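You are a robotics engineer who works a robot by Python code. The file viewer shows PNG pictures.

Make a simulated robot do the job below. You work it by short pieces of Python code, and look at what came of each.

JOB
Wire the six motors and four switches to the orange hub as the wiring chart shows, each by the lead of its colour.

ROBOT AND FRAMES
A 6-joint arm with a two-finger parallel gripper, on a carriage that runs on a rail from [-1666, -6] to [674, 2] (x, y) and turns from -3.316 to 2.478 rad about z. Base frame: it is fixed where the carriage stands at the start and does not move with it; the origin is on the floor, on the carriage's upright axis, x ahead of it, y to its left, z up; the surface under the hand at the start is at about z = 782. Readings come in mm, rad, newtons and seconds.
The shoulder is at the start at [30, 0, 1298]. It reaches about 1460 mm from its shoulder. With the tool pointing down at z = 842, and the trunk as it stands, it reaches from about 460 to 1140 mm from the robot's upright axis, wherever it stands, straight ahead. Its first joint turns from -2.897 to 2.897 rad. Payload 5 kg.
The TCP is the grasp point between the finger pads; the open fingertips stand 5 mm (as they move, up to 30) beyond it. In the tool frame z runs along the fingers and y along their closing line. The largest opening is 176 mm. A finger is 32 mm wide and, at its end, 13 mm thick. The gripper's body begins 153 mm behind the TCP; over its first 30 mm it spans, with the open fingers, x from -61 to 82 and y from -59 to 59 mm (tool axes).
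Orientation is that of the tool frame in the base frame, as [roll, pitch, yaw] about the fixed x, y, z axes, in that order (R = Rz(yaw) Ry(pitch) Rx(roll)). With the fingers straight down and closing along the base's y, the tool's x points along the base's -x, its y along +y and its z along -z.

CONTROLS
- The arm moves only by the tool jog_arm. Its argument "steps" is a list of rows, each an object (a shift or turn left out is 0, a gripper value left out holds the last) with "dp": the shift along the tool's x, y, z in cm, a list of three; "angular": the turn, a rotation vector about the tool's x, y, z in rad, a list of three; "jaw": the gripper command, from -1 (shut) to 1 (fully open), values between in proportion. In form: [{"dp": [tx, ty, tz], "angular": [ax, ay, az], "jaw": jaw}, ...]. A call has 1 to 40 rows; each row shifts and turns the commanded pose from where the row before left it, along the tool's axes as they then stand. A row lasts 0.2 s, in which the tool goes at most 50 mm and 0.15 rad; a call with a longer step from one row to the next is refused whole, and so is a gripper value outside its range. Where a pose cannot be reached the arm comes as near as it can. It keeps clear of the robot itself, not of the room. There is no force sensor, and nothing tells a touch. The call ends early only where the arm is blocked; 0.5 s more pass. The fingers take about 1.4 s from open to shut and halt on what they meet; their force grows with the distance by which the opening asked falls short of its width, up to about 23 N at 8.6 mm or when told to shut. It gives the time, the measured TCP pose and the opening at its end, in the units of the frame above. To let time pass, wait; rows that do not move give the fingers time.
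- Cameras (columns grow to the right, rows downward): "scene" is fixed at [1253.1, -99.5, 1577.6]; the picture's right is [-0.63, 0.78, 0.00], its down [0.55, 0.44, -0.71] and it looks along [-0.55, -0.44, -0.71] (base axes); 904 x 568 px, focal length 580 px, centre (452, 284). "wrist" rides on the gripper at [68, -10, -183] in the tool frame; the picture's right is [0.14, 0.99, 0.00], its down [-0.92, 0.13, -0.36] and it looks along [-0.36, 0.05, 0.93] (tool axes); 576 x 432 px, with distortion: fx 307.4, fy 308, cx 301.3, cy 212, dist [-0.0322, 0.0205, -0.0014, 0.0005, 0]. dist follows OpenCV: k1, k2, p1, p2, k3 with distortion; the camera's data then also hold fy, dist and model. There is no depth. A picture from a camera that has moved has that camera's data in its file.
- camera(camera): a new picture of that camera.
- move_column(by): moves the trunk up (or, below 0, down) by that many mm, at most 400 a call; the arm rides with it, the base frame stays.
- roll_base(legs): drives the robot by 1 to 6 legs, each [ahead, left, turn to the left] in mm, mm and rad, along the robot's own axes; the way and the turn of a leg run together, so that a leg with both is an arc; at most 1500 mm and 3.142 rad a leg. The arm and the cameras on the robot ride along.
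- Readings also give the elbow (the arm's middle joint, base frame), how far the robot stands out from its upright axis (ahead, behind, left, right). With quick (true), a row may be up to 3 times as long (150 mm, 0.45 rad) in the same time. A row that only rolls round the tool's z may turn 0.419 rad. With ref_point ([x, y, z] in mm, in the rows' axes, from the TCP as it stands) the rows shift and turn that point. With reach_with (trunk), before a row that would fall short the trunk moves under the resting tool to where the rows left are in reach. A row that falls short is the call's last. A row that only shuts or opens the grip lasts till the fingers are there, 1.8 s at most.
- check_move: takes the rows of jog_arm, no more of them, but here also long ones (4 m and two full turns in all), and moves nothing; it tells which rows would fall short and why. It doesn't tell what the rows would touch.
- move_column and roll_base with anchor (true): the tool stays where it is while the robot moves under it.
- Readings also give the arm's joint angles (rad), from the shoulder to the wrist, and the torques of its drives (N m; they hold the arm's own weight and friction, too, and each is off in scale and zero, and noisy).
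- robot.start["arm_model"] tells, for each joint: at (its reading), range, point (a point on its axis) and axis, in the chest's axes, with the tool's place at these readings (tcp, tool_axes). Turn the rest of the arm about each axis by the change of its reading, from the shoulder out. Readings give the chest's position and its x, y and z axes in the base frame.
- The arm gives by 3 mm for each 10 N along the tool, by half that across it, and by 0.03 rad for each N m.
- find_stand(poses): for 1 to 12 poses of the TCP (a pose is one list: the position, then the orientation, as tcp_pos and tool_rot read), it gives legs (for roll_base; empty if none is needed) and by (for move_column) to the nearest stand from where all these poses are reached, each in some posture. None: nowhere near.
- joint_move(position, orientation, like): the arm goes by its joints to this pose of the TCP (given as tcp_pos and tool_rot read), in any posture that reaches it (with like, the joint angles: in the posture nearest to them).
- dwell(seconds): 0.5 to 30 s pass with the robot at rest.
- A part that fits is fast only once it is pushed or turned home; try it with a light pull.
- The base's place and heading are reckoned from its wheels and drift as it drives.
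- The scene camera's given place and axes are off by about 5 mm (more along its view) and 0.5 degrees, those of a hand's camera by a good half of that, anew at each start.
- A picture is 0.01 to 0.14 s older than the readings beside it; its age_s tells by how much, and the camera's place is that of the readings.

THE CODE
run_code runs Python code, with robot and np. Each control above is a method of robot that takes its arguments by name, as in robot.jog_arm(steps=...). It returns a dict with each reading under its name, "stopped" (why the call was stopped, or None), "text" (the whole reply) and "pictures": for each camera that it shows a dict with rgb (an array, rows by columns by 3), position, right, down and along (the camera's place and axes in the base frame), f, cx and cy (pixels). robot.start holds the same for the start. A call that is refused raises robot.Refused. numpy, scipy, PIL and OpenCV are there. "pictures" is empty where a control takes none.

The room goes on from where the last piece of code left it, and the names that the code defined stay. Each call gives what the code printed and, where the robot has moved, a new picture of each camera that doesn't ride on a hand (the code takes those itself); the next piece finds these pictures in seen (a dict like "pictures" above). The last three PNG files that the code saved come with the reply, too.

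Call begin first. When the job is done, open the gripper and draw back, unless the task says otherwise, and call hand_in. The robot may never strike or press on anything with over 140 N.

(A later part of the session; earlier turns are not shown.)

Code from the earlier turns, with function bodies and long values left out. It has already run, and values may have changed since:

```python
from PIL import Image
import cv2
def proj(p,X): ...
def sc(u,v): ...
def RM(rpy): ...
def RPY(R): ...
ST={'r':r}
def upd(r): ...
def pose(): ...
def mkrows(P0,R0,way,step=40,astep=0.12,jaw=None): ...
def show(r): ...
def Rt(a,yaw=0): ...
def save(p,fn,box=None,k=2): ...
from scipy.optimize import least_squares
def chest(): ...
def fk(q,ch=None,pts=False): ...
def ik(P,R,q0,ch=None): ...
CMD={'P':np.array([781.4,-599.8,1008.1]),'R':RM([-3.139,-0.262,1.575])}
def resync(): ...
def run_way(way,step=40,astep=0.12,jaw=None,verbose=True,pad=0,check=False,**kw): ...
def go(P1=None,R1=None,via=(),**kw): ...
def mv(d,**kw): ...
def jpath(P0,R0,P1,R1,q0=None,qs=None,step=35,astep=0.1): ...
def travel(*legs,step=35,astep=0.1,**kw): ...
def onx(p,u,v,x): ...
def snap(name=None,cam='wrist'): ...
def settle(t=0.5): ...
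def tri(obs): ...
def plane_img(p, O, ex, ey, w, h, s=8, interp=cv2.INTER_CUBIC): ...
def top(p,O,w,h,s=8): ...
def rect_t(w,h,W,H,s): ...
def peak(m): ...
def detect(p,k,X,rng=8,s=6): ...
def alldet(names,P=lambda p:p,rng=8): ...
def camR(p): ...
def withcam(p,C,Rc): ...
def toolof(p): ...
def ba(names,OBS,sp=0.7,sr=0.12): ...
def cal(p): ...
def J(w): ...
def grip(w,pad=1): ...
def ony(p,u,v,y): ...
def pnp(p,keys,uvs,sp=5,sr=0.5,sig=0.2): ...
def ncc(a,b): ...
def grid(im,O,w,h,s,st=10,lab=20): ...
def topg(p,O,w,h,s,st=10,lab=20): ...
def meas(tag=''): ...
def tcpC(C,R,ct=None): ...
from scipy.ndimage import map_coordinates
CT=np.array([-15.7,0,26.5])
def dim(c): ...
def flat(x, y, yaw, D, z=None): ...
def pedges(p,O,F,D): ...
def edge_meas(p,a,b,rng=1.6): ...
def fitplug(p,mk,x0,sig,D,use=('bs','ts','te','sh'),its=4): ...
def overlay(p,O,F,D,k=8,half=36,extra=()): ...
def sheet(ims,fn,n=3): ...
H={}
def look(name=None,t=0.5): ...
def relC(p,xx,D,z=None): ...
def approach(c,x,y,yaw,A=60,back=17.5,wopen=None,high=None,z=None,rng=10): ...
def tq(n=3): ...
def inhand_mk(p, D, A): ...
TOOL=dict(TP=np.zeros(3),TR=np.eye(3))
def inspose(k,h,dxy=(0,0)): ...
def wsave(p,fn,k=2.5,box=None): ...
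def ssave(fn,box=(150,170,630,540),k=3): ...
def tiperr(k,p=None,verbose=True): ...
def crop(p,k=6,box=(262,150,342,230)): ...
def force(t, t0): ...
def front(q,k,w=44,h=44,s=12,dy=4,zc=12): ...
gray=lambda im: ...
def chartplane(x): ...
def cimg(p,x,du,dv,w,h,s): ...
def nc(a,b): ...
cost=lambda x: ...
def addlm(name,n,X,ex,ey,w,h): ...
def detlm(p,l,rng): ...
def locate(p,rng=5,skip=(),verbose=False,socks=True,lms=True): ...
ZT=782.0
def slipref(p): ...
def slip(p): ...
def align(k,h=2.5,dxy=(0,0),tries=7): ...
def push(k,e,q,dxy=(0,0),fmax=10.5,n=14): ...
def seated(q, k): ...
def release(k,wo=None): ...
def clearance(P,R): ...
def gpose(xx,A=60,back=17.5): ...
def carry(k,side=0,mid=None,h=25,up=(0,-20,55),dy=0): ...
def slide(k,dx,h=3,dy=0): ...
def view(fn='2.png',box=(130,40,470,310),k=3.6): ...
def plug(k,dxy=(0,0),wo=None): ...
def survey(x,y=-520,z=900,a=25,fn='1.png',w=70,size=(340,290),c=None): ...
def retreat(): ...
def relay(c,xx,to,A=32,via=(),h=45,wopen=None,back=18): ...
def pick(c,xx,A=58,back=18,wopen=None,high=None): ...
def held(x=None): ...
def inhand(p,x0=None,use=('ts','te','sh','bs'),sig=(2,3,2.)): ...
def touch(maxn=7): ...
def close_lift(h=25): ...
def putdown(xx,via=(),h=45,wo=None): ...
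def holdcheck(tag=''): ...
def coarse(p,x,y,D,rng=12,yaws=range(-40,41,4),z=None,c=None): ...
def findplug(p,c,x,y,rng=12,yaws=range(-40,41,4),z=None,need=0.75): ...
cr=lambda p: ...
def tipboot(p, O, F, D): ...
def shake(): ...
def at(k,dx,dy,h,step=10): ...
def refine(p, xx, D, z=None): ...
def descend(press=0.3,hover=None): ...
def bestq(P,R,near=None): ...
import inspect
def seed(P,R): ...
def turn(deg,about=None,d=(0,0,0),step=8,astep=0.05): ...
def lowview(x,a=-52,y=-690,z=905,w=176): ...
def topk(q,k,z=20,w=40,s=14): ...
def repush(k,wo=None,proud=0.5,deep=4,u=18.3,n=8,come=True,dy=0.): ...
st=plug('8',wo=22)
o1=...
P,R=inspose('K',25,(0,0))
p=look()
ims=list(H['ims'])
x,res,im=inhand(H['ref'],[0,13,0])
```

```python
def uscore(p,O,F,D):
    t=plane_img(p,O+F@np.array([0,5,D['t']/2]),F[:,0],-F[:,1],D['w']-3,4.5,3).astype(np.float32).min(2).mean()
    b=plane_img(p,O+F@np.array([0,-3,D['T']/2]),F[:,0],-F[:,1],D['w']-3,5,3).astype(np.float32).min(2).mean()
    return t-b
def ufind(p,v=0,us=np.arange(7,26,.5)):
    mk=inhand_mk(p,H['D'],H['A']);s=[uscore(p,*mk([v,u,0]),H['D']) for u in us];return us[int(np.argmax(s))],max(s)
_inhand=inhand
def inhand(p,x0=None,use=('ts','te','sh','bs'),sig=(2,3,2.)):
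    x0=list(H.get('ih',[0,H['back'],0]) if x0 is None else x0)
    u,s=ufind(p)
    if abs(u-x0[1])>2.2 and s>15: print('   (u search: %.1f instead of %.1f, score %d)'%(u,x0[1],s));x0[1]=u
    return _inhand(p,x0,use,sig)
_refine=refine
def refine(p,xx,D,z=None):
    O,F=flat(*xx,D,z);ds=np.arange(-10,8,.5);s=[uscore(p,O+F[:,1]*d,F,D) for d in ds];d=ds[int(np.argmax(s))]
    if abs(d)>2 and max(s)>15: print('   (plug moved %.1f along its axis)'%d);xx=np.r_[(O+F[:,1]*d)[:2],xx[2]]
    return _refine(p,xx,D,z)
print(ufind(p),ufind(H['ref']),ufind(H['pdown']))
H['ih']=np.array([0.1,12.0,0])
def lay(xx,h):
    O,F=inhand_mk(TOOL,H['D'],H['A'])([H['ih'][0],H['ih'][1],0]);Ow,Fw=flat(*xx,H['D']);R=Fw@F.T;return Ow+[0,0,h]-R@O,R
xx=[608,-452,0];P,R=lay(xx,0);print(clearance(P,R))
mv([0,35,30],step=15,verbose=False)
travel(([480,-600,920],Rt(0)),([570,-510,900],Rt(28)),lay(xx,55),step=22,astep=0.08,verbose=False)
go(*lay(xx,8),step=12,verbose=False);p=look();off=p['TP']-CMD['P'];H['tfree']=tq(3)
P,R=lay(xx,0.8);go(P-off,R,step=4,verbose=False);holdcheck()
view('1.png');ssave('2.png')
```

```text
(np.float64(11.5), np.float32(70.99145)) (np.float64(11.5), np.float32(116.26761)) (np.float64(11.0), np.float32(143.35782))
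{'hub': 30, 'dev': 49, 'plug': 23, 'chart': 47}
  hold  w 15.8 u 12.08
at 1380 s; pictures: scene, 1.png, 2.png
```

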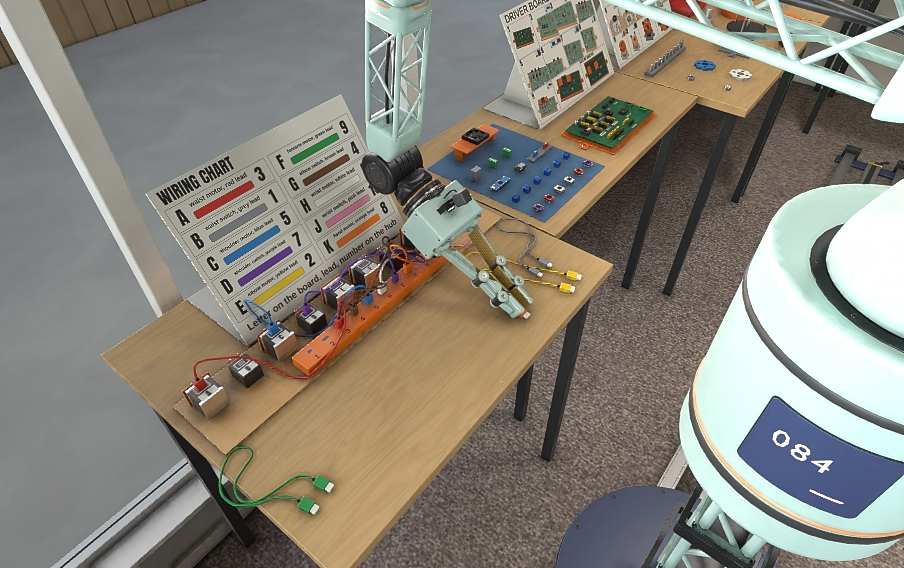

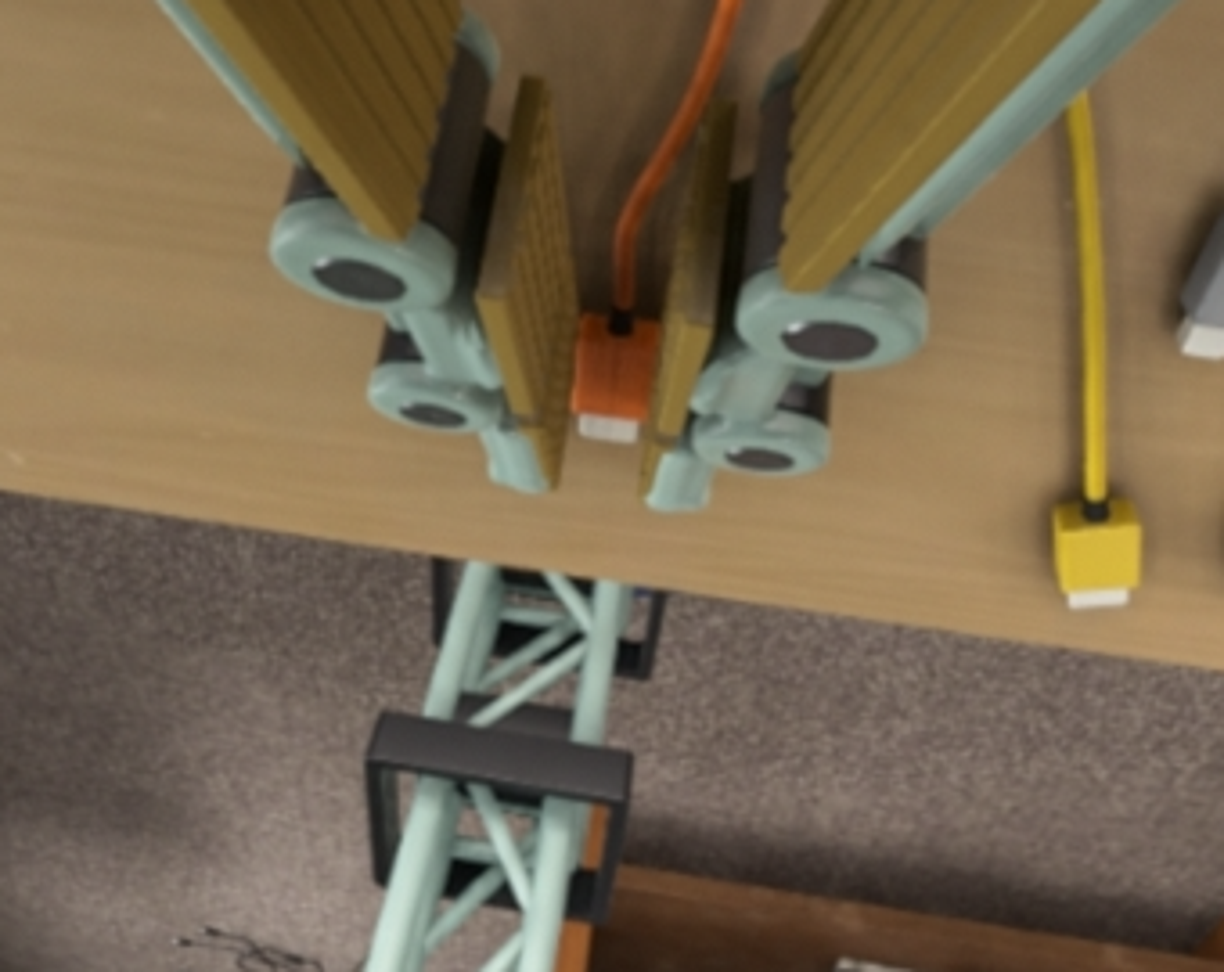

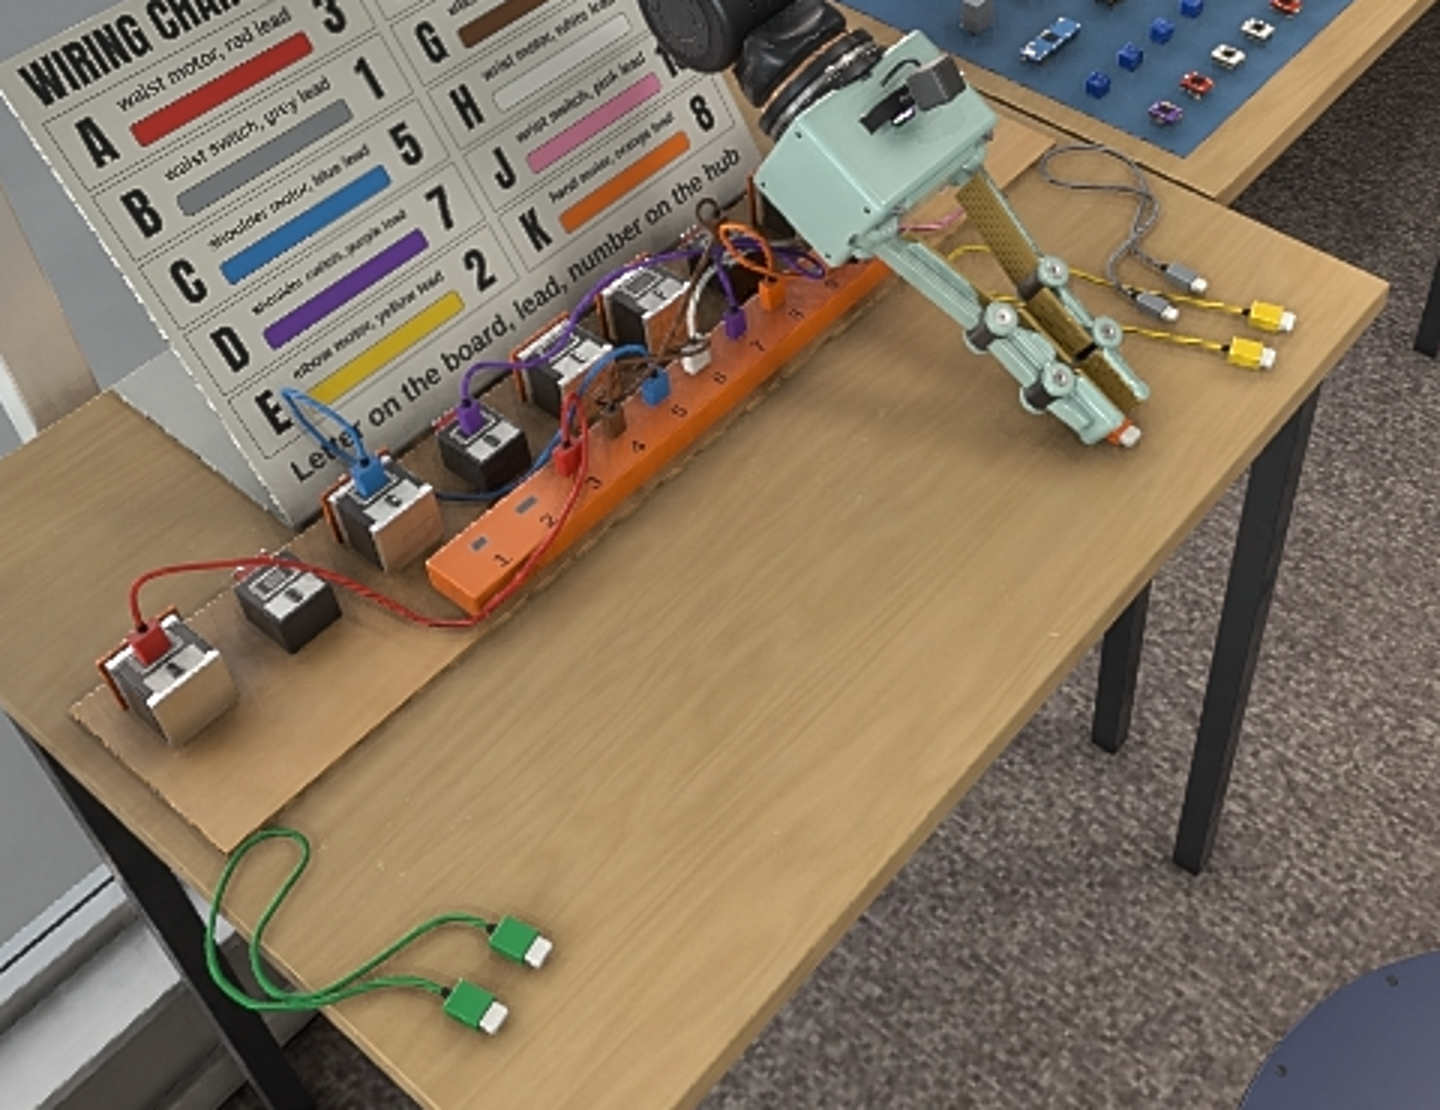

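```python
def regrip(want=17.3,wo=None):
    D=H['D'];grip(wo or D['W']+3.7,3)
    for it in range(4):
        p=look();x,res,im=inhand(p,[0,H['ih'][1],0]);C=p['TP']+p['TR']@CT;print('  caged',x,'C',C,ufind(p))
        H['ih']=x
        if it and abs(x[1]+.5-want)<.9: break
        assert ufind(p)[1]>15
        u=CMD['R'][:,0].copy();u[2]=0;u/=np.linalg.norm(u)
        P=CMD['P']-u*np.clip(want-.5-x[1],-8,8)+[0,0,np.clip(ZT+.8-C[2],-1.5,1.5)];cl=clearance(P,CMD['R']);assert min(cl.values())>5,cl
        go(P,step=3,verbose=False)
    touch();p=look();x,res,im=inhand(p,[0,x[1],0]);print('  down',x,p['TP']+p['TR']@CT)
    H['xd']=x;H['ims']=[im];H['pdown']=p;close_lift();sheet(H['ims'],'1.png',2)
mv([0,-6,0],step=3,verbose=False)
regrip(17.6)
holdcheck();shake();holdcheck('shaken')
```

```text
caged [-1.04 10.31  3.51] C [ 608.2  -470.98  782.18] (np.float64(13.0), np.float32(57.34625))
  caged [-0.75 10.27  7.96] C [ 609.54 -477.91  783.1 ] (np.float64(12.5), np.float32(44.251472))
   (u search: 15.0 instead of 10.3, score 40)
  caged [-1.88 16.68 -1.19] C [ 608.23 -485.08  782.62] (np.float64(15.0), np.float32(40.709396))
  touch after 5 F [-0.1 -0.7  4.2]
  down [-1.89 18.48 -0.73] [ 609.08 -484.31  781.05]
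  shut w 16.2 [ 0.09 18.84  0.53]
  lifted w 16.2 [ 0.1  18.85  0.39] [0.14, 0.03, -0.19, -0.19, 0.22, 0.03]
  hold  w 16.2 u 18.84
  hold shaken w 16.2 u 18.86
at 1401 s; pictures: scene, 1.png
```

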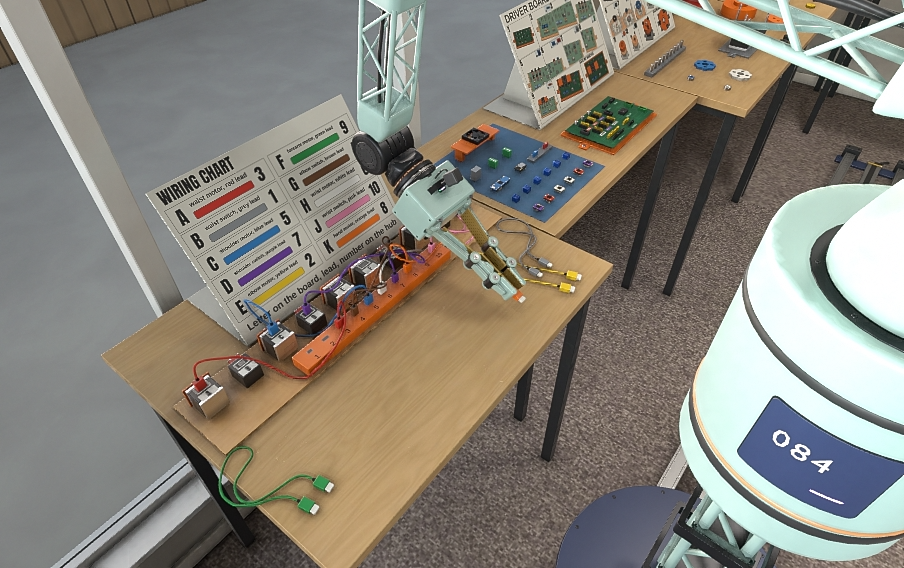

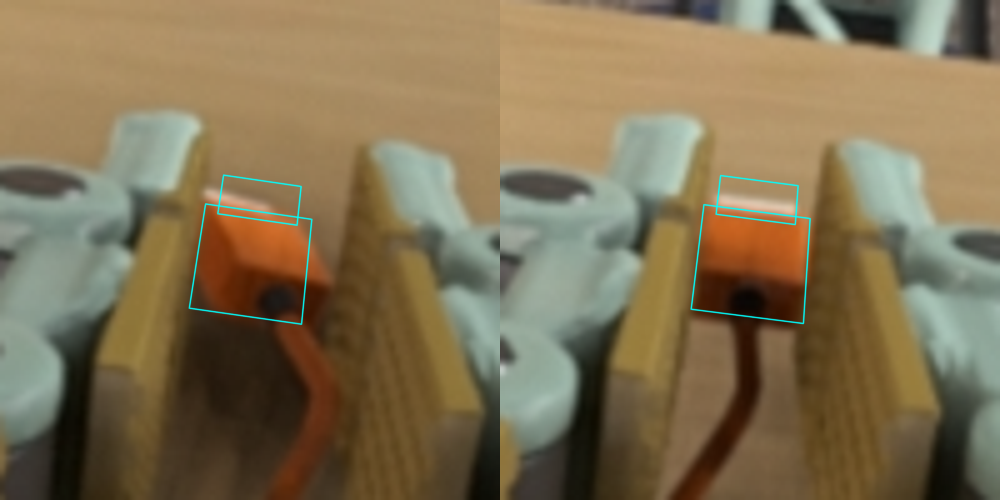

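```python
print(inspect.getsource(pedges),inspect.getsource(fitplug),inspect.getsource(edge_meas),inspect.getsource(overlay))
p=look();ims=[np.mean([snap()['rgb'].astype(np.float32) for i in range(3)],0)]
pa=dict(p);pa['rgb']=ims[0].astype(np.uint8)
def wire(p,O,F,D,k=14,box=(275,125,330,190)):
    im=cv2.resize(p['rgb'][box[1]:box[3],box[0]:box[2]],None,fx=k,fy=k,interpolation=cv2.INTER_CUBIC).copy()
    def ln(a,b,c):
        uv=(proj(p,np.array([O+F@np.array(a),O+F@np.array(b)]))-box[:2]+.5)*k;cv2.line(im,tuple(int(t) for t in uv[0]),tuple(int(t) for t in uv[1]),c,1)
    if O is not None:
        for hw,hh,u0,u1,c in[(D['W']/2,4,-20,0,(0,255,255)),(D['w']/2,2.25,0,8,(0,0,255))]:
            for s in(-1,1):
                ln([s*hw,u0,hh],[s*hw,u1,hh],c);ln([s*hw,u0,hh],[s*hw,u0,-hh],c)
            ln([-hw,u0,hh],[hw,u0,hh],c);ln([-hw,u1,hh],[hw,u1,hh],c)
        ln([-D['W']/2,-20,-4],[D['W']/2,-20,-4],(0,255,255))
    return im
mk=inhand_mk(p,H['D'],H['A'])
def mkp(v,u,pit):
    a=np.radians(pit);low=min(-4*np.cos(a),8*np.sin(a)-2.25*np.cos(a));return mk([v,u,0,-low-4,pit])
sheet([wire(pa,None,None,None),wire(pa,*mkp(.1,19,-22),H['D'])],'1.png',2);ssave('2.png',box=(470,260,560,330),k=12)
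```

```text
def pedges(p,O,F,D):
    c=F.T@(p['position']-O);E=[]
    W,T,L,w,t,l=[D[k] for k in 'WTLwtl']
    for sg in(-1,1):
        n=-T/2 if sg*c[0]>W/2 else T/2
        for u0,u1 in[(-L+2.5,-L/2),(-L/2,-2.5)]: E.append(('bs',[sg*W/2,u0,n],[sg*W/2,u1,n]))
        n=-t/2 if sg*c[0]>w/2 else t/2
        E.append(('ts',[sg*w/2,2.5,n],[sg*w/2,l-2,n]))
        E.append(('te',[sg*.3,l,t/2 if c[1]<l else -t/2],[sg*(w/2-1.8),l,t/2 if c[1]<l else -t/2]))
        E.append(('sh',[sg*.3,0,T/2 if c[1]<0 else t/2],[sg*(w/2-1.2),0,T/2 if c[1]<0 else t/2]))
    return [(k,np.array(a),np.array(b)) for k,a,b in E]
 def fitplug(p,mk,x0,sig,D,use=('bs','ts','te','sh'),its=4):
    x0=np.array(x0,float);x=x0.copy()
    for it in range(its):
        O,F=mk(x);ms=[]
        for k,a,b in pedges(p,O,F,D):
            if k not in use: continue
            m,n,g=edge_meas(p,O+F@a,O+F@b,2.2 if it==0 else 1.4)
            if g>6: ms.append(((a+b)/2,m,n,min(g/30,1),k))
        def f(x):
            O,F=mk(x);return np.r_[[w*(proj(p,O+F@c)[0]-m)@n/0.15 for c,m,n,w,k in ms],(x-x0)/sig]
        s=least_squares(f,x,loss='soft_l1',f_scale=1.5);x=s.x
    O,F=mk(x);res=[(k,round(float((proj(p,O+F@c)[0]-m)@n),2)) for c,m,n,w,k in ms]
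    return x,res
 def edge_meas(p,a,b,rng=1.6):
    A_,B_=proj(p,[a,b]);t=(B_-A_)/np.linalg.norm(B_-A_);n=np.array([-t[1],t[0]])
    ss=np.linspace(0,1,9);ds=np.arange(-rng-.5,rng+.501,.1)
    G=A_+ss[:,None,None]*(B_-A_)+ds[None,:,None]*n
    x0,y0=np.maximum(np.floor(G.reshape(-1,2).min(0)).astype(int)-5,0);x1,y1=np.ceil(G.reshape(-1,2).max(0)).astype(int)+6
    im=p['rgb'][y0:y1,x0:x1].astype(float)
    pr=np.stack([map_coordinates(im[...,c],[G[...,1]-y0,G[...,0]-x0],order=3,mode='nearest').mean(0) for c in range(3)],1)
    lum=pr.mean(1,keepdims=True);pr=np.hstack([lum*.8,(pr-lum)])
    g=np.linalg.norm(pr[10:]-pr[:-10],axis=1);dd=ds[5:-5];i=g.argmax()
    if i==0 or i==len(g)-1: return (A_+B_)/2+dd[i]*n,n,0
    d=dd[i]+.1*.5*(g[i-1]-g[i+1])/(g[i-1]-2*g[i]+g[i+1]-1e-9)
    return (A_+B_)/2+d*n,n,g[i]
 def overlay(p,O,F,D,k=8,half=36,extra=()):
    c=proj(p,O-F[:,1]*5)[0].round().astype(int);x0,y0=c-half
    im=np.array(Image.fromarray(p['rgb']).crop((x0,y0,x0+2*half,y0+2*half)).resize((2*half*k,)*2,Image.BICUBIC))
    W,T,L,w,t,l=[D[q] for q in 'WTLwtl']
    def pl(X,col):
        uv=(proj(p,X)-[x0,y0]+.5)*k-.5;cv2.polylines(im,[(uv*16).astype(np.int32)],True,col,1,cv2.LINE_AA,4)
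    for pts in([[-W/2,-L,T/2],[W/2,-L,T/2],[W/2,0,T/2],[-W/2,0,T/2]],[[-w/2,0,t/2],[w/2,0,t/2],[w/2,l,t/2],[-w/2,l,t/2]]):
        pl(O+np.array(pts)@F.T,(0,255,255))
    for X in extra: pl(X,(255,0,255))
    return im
at 1401 s; pictures: scene, 1.png, 2.png
```

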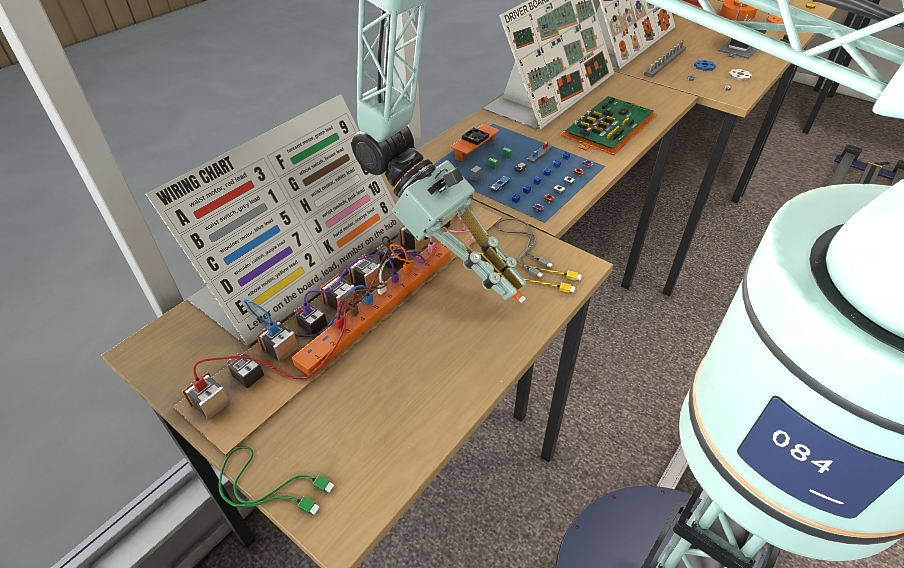

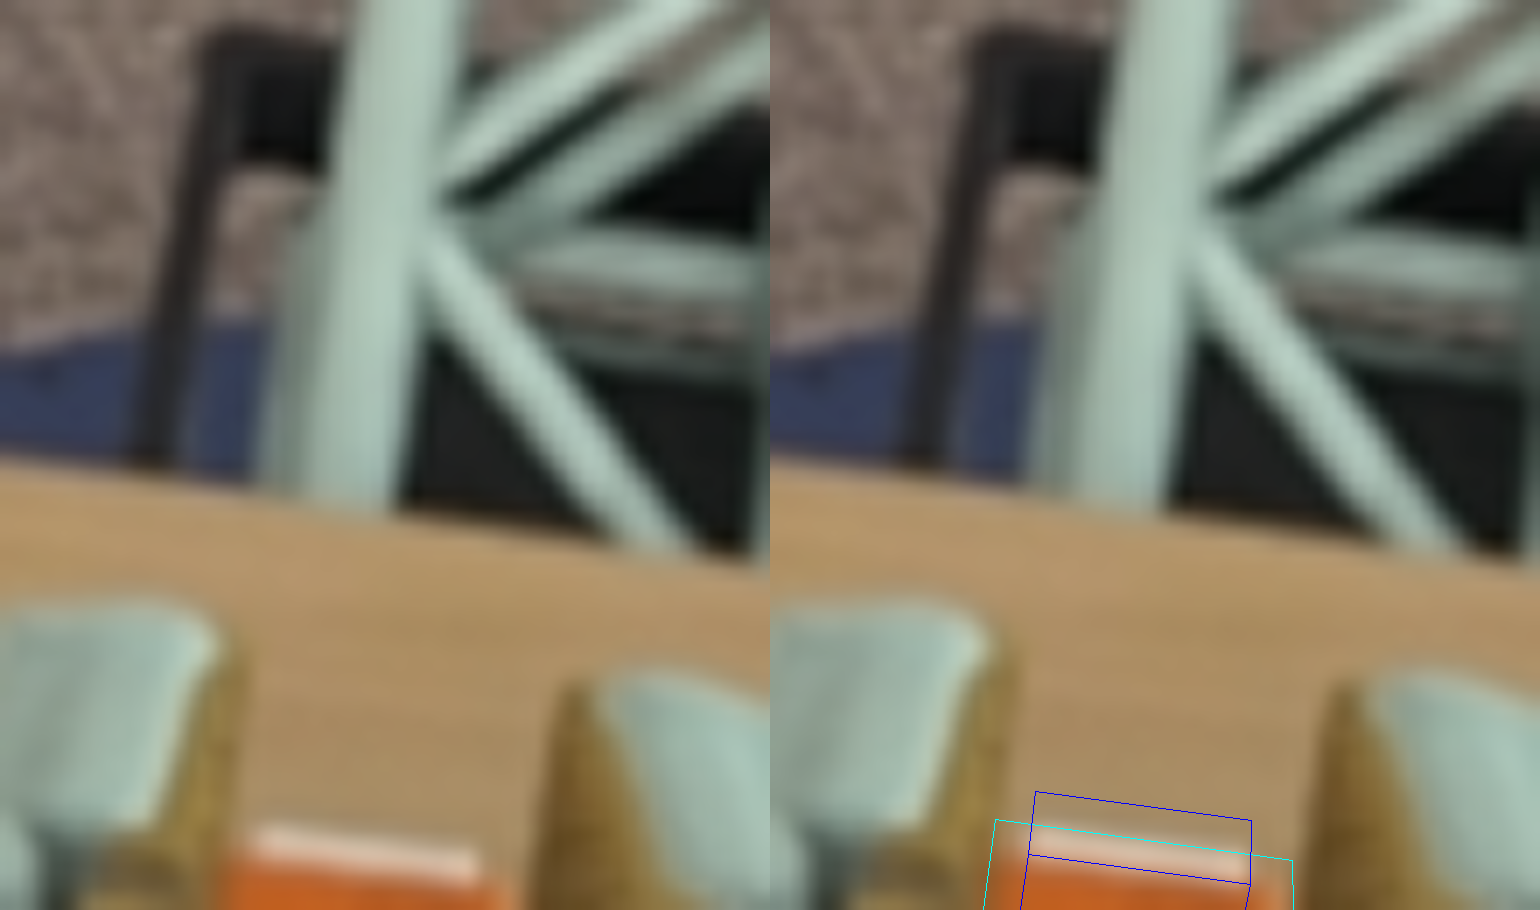

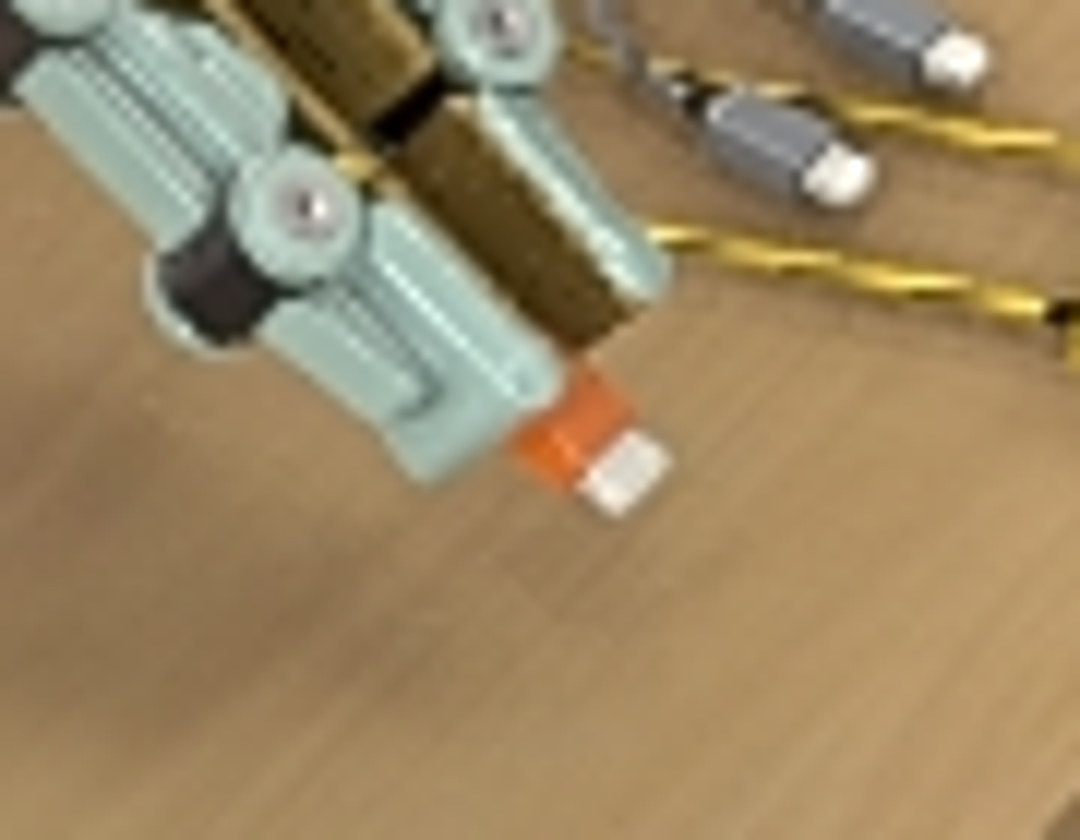

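```python
box=(277,172,327,222)
D=H['D']
def prof(p,k=10):
    # brightness and colour along the plug's middle line (a plane through the camera would do as well)
    O,F=mkp(.1,18,-22);ts=np.arange(-32,16,.25)
    out=[]
    for v in(-5,-4.2,4.2,5):
        uv=proj(p,np.array([O+F@np.array([v,t,4]) for t in ts*2]))
        out.append([map_coordinates(p['rgb'][...,c].astype(float),[uv[:,1],uv[:,0]],order=3) for c in range(3)])
    return ts*2,np.mean(out,0)
def fitp(p,x0):
    x=np.array(x0,float)
    E=[('te',[-4,8,2.25],[4,8,2.25]),('sh',[-4,0,4],[4,0,4]),('rt',[-6.5,-19.7,3.7],[-3.5,-19.7,3.7]),('rt',[3.5,-19.7,3.7],[6.5,-19.7,3.7]),('rb',[-6.5,-19.7,-3.7],[-3,-19.7,-3.7]),('rb',[3,-19.7,-3.7],[6.5,-19.7,-3.7])]
    for it in range(4):
        O,F=mkp(.1,*x);ms=[]
        for k,a,b in E:
            m,n,g=edge_meas(p,O+F@a,O+F@b,1.3);ms.append(((np.array(a)+b)/2,m,n,g,k))
        f=lambda x:[(g>5)*(proj(p,mkp(.1,*x)[0]+mkp(.1,*x)[1]@c)[0]-m)@n for c,m,n,g,k in ms]
        s=least_squares(f,x);x=s.x
    return x,[(m[4],int(m[3]),round(r,2)) for m,r in zip(ms,s.fun)]
ims=[wire(pa,None,None,None,11,box)]
for x0 in([17,-22],[17,-27],[18,-30]):
    x,r=fitp(pa,x0);print(x,r)
ims.append(wire(pa,*mkp(.1,*x),D,11,box));sheet(ims,'1.png',2)
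```

```text
[ 16.53 -21.75] [('te', 24, np.float64(0.02)), ('sh', 42, np.float64(0.14)), ('rt', 20, np.float64(0.37)), ('rt', 22, np.float64(0.05)), ('rb', 31, np.float64(-0.39)), ('rb', 30, np.float64(-0.17))]
[ 16.53 -21.75] [('te', 24, np.float64(0.02)), ('sh', 42, np.float64(0.14)), ('rt', 20, np.float64(0.37)), ('rt', 22, np.float64(0.05)), ('rb', 31, np.float64(-0.39)), ('rb', 30, np.float64(-0.17))]
[ 17.04 -30.17] [('te', 24, np.float64(0.0)), ('sh', 0, np.float64(0.0)), ('rt', 9, np.float64(0.0)), ('rt', 4, np.float64(0.0)), ('rb', 0, np.float64(0.0)), ('rb', 0, np.float64(0.0))]
at 1401 s; pictures: 1.png
```

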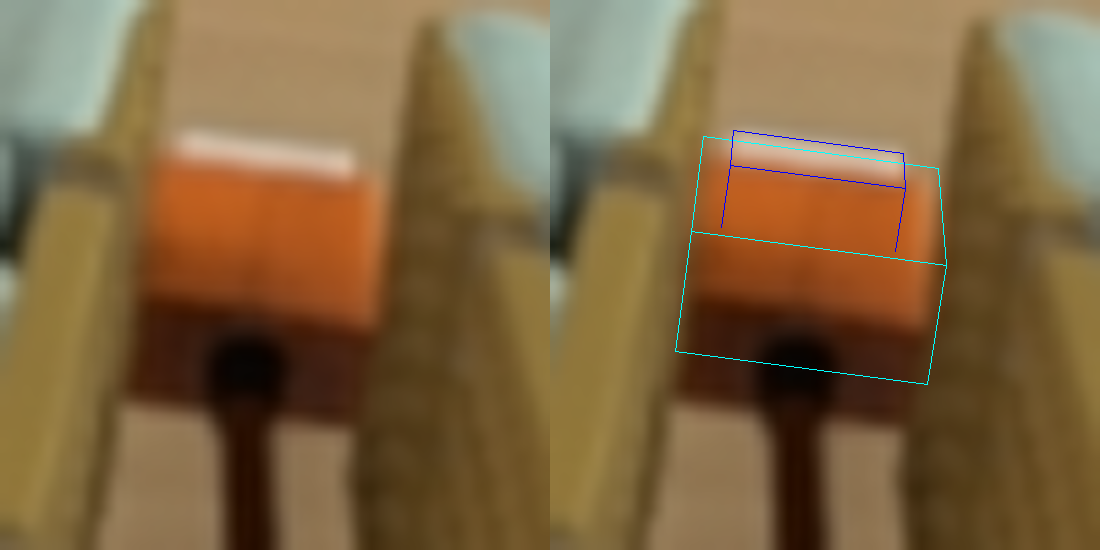

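```python
x,r=fitp(pa,[17,-22]);Ow,Fw=mkp(.1,*x);Ot=p['TR'].T@(Ow-p['TP']);Ft=p['TR'].T@Fw
Aeff=H['A']-x[1];a=np.radians(Aeff);F0=np.array([[0,1,0],[np.cos(a),0,np.sin(a)],[np.sin(a),0,-np.cos(a)]]).T
print(Aeff,np.abs(F0-Ft).max());c=F0.T@(Ot-CT)-[0,0,4];print(c)
H['A']=Aeff;H['ih']=np.array([c[0],c[1],0,c[2]])
Image.fromarray(wire(pa,*inhand_mk(p,D,Aeff)(H['ih']),D,14,box)).save('1.png')
for h in(60,25,0,-8):
    P,R=inspose('K',h);print(P,bestq(P,R),seed(P,R),clearance(P,R))
slipref(p);print(slip(p),H['spx'])
```

```text
80.2504252186842 8.881784197001252e-16
[ 0.1  13.48  6.82]
[ 437.83 -738.86  933.47] [array([ 1.91,  0.97,  0.  ,  1.9 ,  0.51,  0.12, -0.85]), array([ 1.91,  0.97,  0.  ,  1.9 , -2.63, -0.12,  2.29])] [np.float64(1.894839689973026), 1.0, 0, 2.1, 0, -0.9, 0] {'hub': 172, 'dev': 121, 'plug': 113, 'chart': 99}
[ 437.83 -738.86  898.47] [array([ 1.91,  1.02,  0.  ,  1.89,  0.7 ,  0.09, -1.05]), array([ 1.91,  1.02,  0.  ,  1.89, -2.44, -0.09,  2.1 ])] [np.float64(1.894839689973026), 1.0, 0, 2.1, 0, -0.9, 0] {'hub': 144, 'dev': 86, 'plug': 80, 'chart': 99}
[ 437.83 -738.86  873.47] [array([ 1.91,  1.06,  0.  ,  1.87,  0.9 ,  0.07, -1.25]), array([ 1.91,  1.06,  0.  ,  1.87, -2.24, -0.07,  1.89])] [np.float64(1.894839689973026), 1.0, 0, 2.1, 0, -0.9, 0] {'hub': 127, 'dev': 61, 'plug': 58, 'chart': 99}
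[ 437.83 -738.86  865.47] [array([ 1.91,  1.07,  0.  ,  1.87,  0.98,  0.07, -1.33]), array([ 1.91,  1.07,  0.  ,  1.87, -2.16, -0.07,  1.81])] [np.float64(1.894839689973026), 1.0, 0, 2.1, 0, -0.9, 0] {'hub': 122, 'dev': 53, 'plug': 51, 'chart': 99}
(np.float64(0.0024887095918313777), np.float32(0.9998877)) 0.6935422031799087
at 1401 s; pictures: 1.png
```

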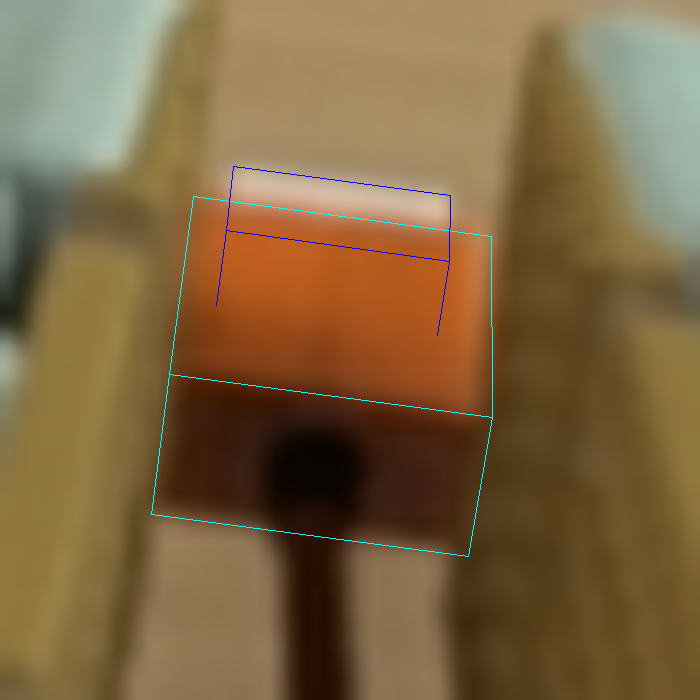

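```python
_seed1=seed;SEED=[None]
def seed(P,R):
    if SEED[0]=='pos':
        s=[q for q in bestq(P,R) if q[5]>0]
        if s: return s[0]
    return _seed1(P,R)
SEED[0]='pos'
mv([0,0,35],step=15,verbose=False)
P,R=inspose('K',25,(0,0))
travel(([570,-530,900],Rt(28)),([480,-610,925],Rt(0)),(P+[0,30,35],R),step=22,astep=0.08,verbose=False);go(P,R,step=10,verbose=False)
SEED[0]=None
print(ST['r']['joint angles'],ST['r']['width']);tiperr('K');p=view('1.png');print(slip(p));ssave('2.png',box=(380,100,560,280),k=6)
Image.fromarray(wire(p,*inhand_mk(p,D,Aeff)(H['ih']),D,14,box)).save('3.png')
```

```text
[1.904, 1.03, 0.0, 1.89, 0.777, 0.087, -1.121] 16.2
  tip-socket [ 4.22  0.28 21.28] rot [ 0.   -0.18  0.18] n 10 rms 0.10 tq [-7.12, -45.23, 3.74, -6.8, -0.15, 0.33, 0.17]
(np.float64(-4.542946395063659), np.float32(0.87920946))
at 1409 s; pictures: scene, 1.png, 2.png, 3.png
```

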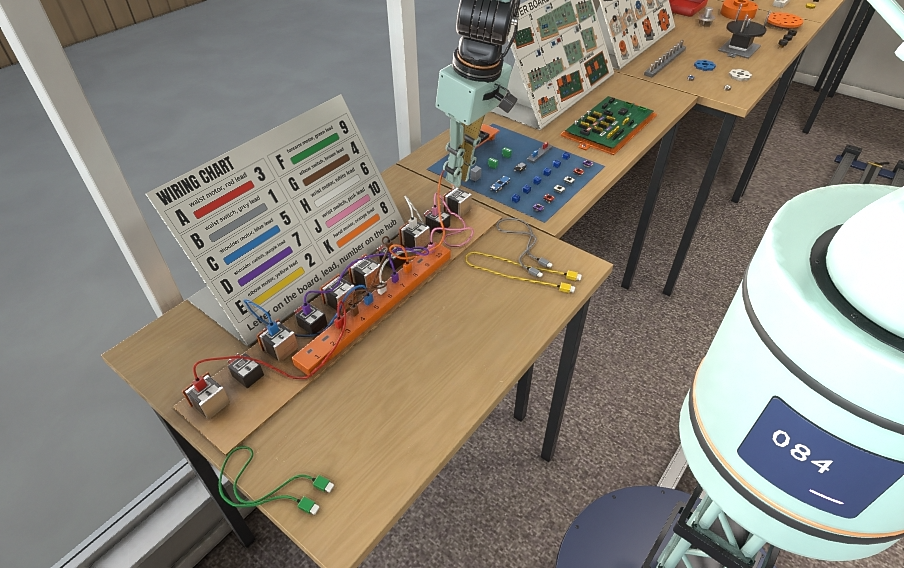

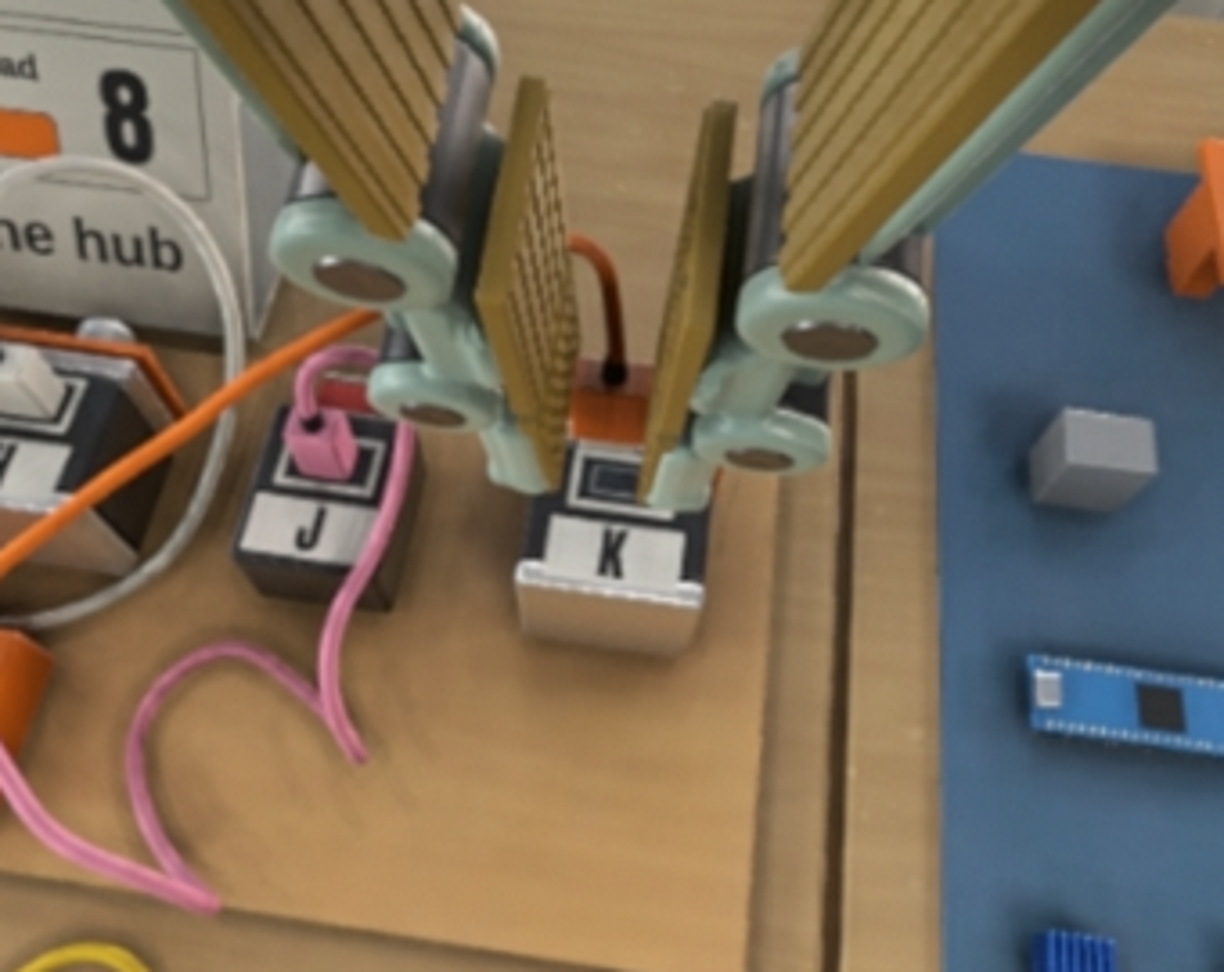

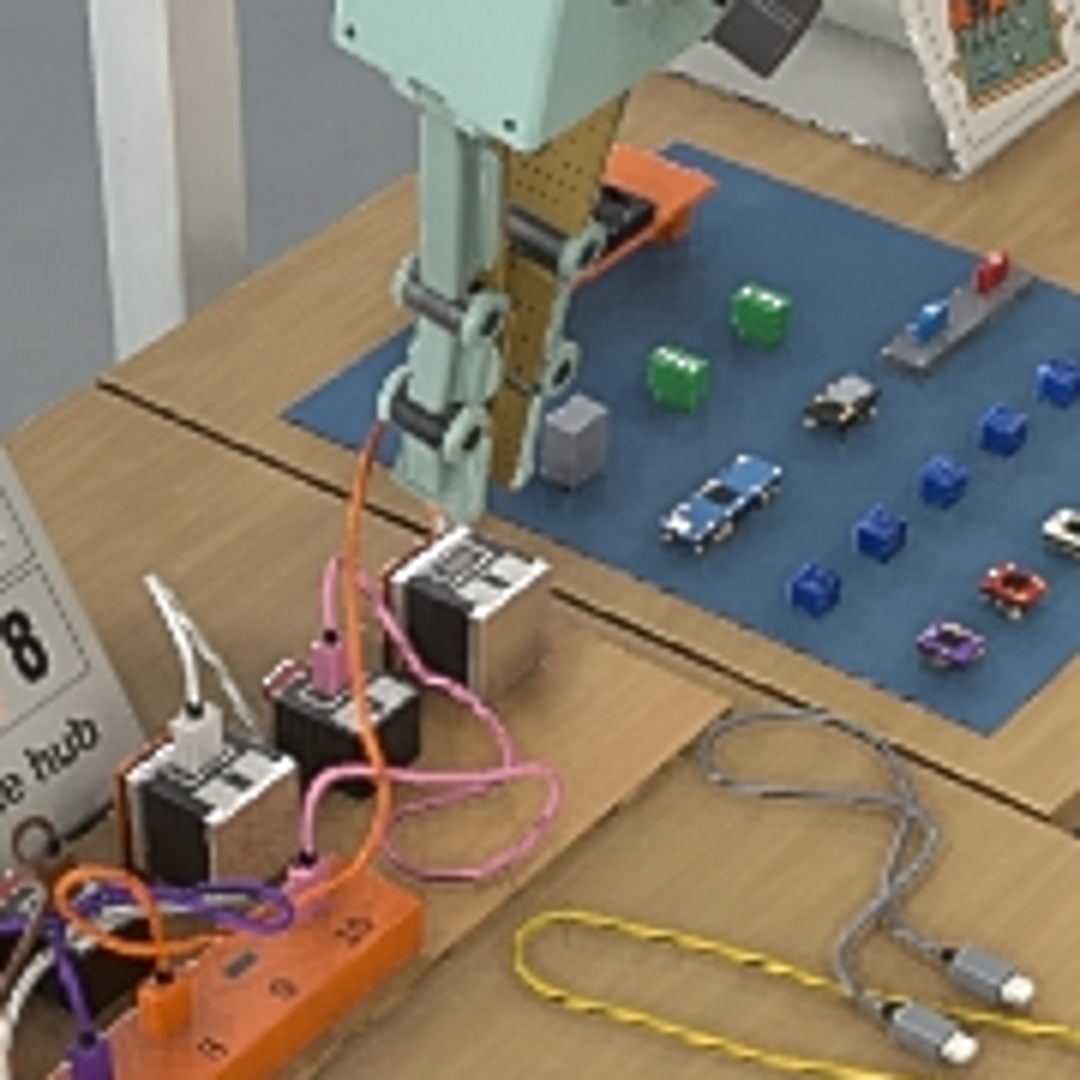

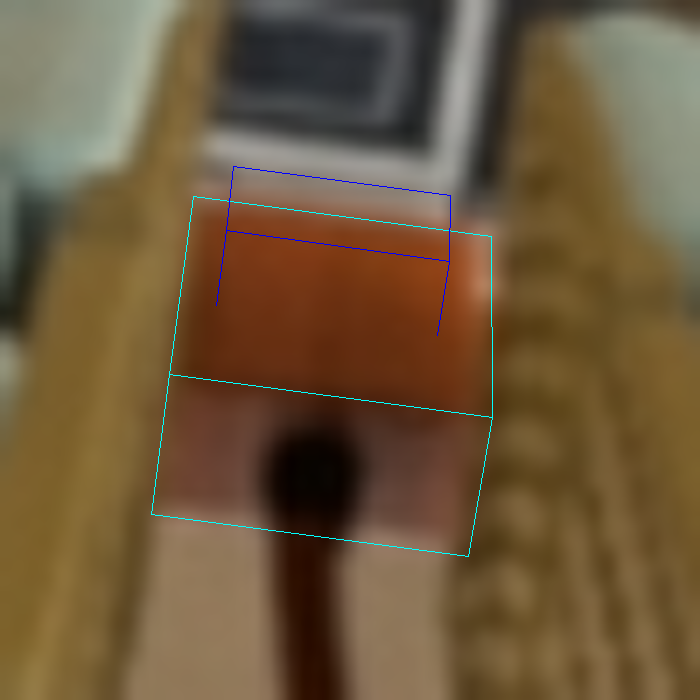

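```python
at('K',-4,0,9);e,q=align('K',h=3.5);st=push('K',e,q);sheet(H['pims'],'1.png',3)
q=locate((settle(),snap())[1]);print(seated(q,'K'));ssave('2.png',box=(420,160,500,230),k=12)
```

```text
aligned after 1 [0.08 0.28 3.18] rot [ 0.15 -0.26 -0.22] n 8 rms 0.12
  cmd 1.7 tip [0.16 0.07 2.15] slip -0.0 (0.99) depth 2.1 F [ 0.4 -2.2 -0.9] n 8
  cmd 0.2 tip [0.18 0.1  1.07] slip 0.0 (0.99) depth 1.1 F [-0.  -0.3  0.7] n 8
  cmd -1.3 tip [0.18 0.08 0.65] slip -0.0 (0.99) depth 0.6 F [ 0.2 -1.6  2.4] n 8
  cmd -2.8 tip [ 0.    0.07 -0.31] slip 0.5 (0.97) depth 0.1 F [ 0.7 -2.6  1.9] n 8
  cmd -4.3 tip [ 0.02  0.1  -1.07] slip -0.0 (0.99) depth -1.1 F [ 0.7 -1.4  5.4] n 6
  cmd -5.8 tip [ 0.03  0.22 -3.28] slip -0.1 (0.99) depth -3.4 F [-0.1 -0.1  4. ] n 6
  cmd -7.3 tip [ 0.08  0.23 -4.5 ] slip -0.2 (0.98) depth -4.7 F [ 0.5 -1.4  4.1] n 5
  cmd -8.8 tip [ 0.03  0.42 -5.42] slip -0.1 (0.97) depth -5.6 F [1.7 0.3 6.9] n 5
  cmd -10.3 tip [-0.04  0.47 -5.31] slip -0.1 (0.97) depth -5.4 F [0.7 0.1 8.3] n 4
  cmd -11.8 tip [-0.06  0.36 -5.44] slip 0.2 (0.98) depth -5.2 F [ 1.1 -1.7  8.9] n 4
  cmd -13.3 tip [-0.16  0.07 -5.81] slip -0.0 (0.94) depth -5.8 F [ 2.2 -0.9 12.8] n 4
  cmd -14.8 tip [-0.14 -0.27 -6.32] slip 0.7 (0.91) depth -5.6 F [ 1.7 -0.3 12.9] n 4
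  cmd -16.3 tip [-0.21 -0.4  -6.85] slip 1.4 (0.90) depth -5.4 F [ 2.7 -0.1 15.3] n 4
  -> stuck
[-2.95, 30, 3.22, 0]
at 1434 s; pictures: scene, 1.png, 2.png
```

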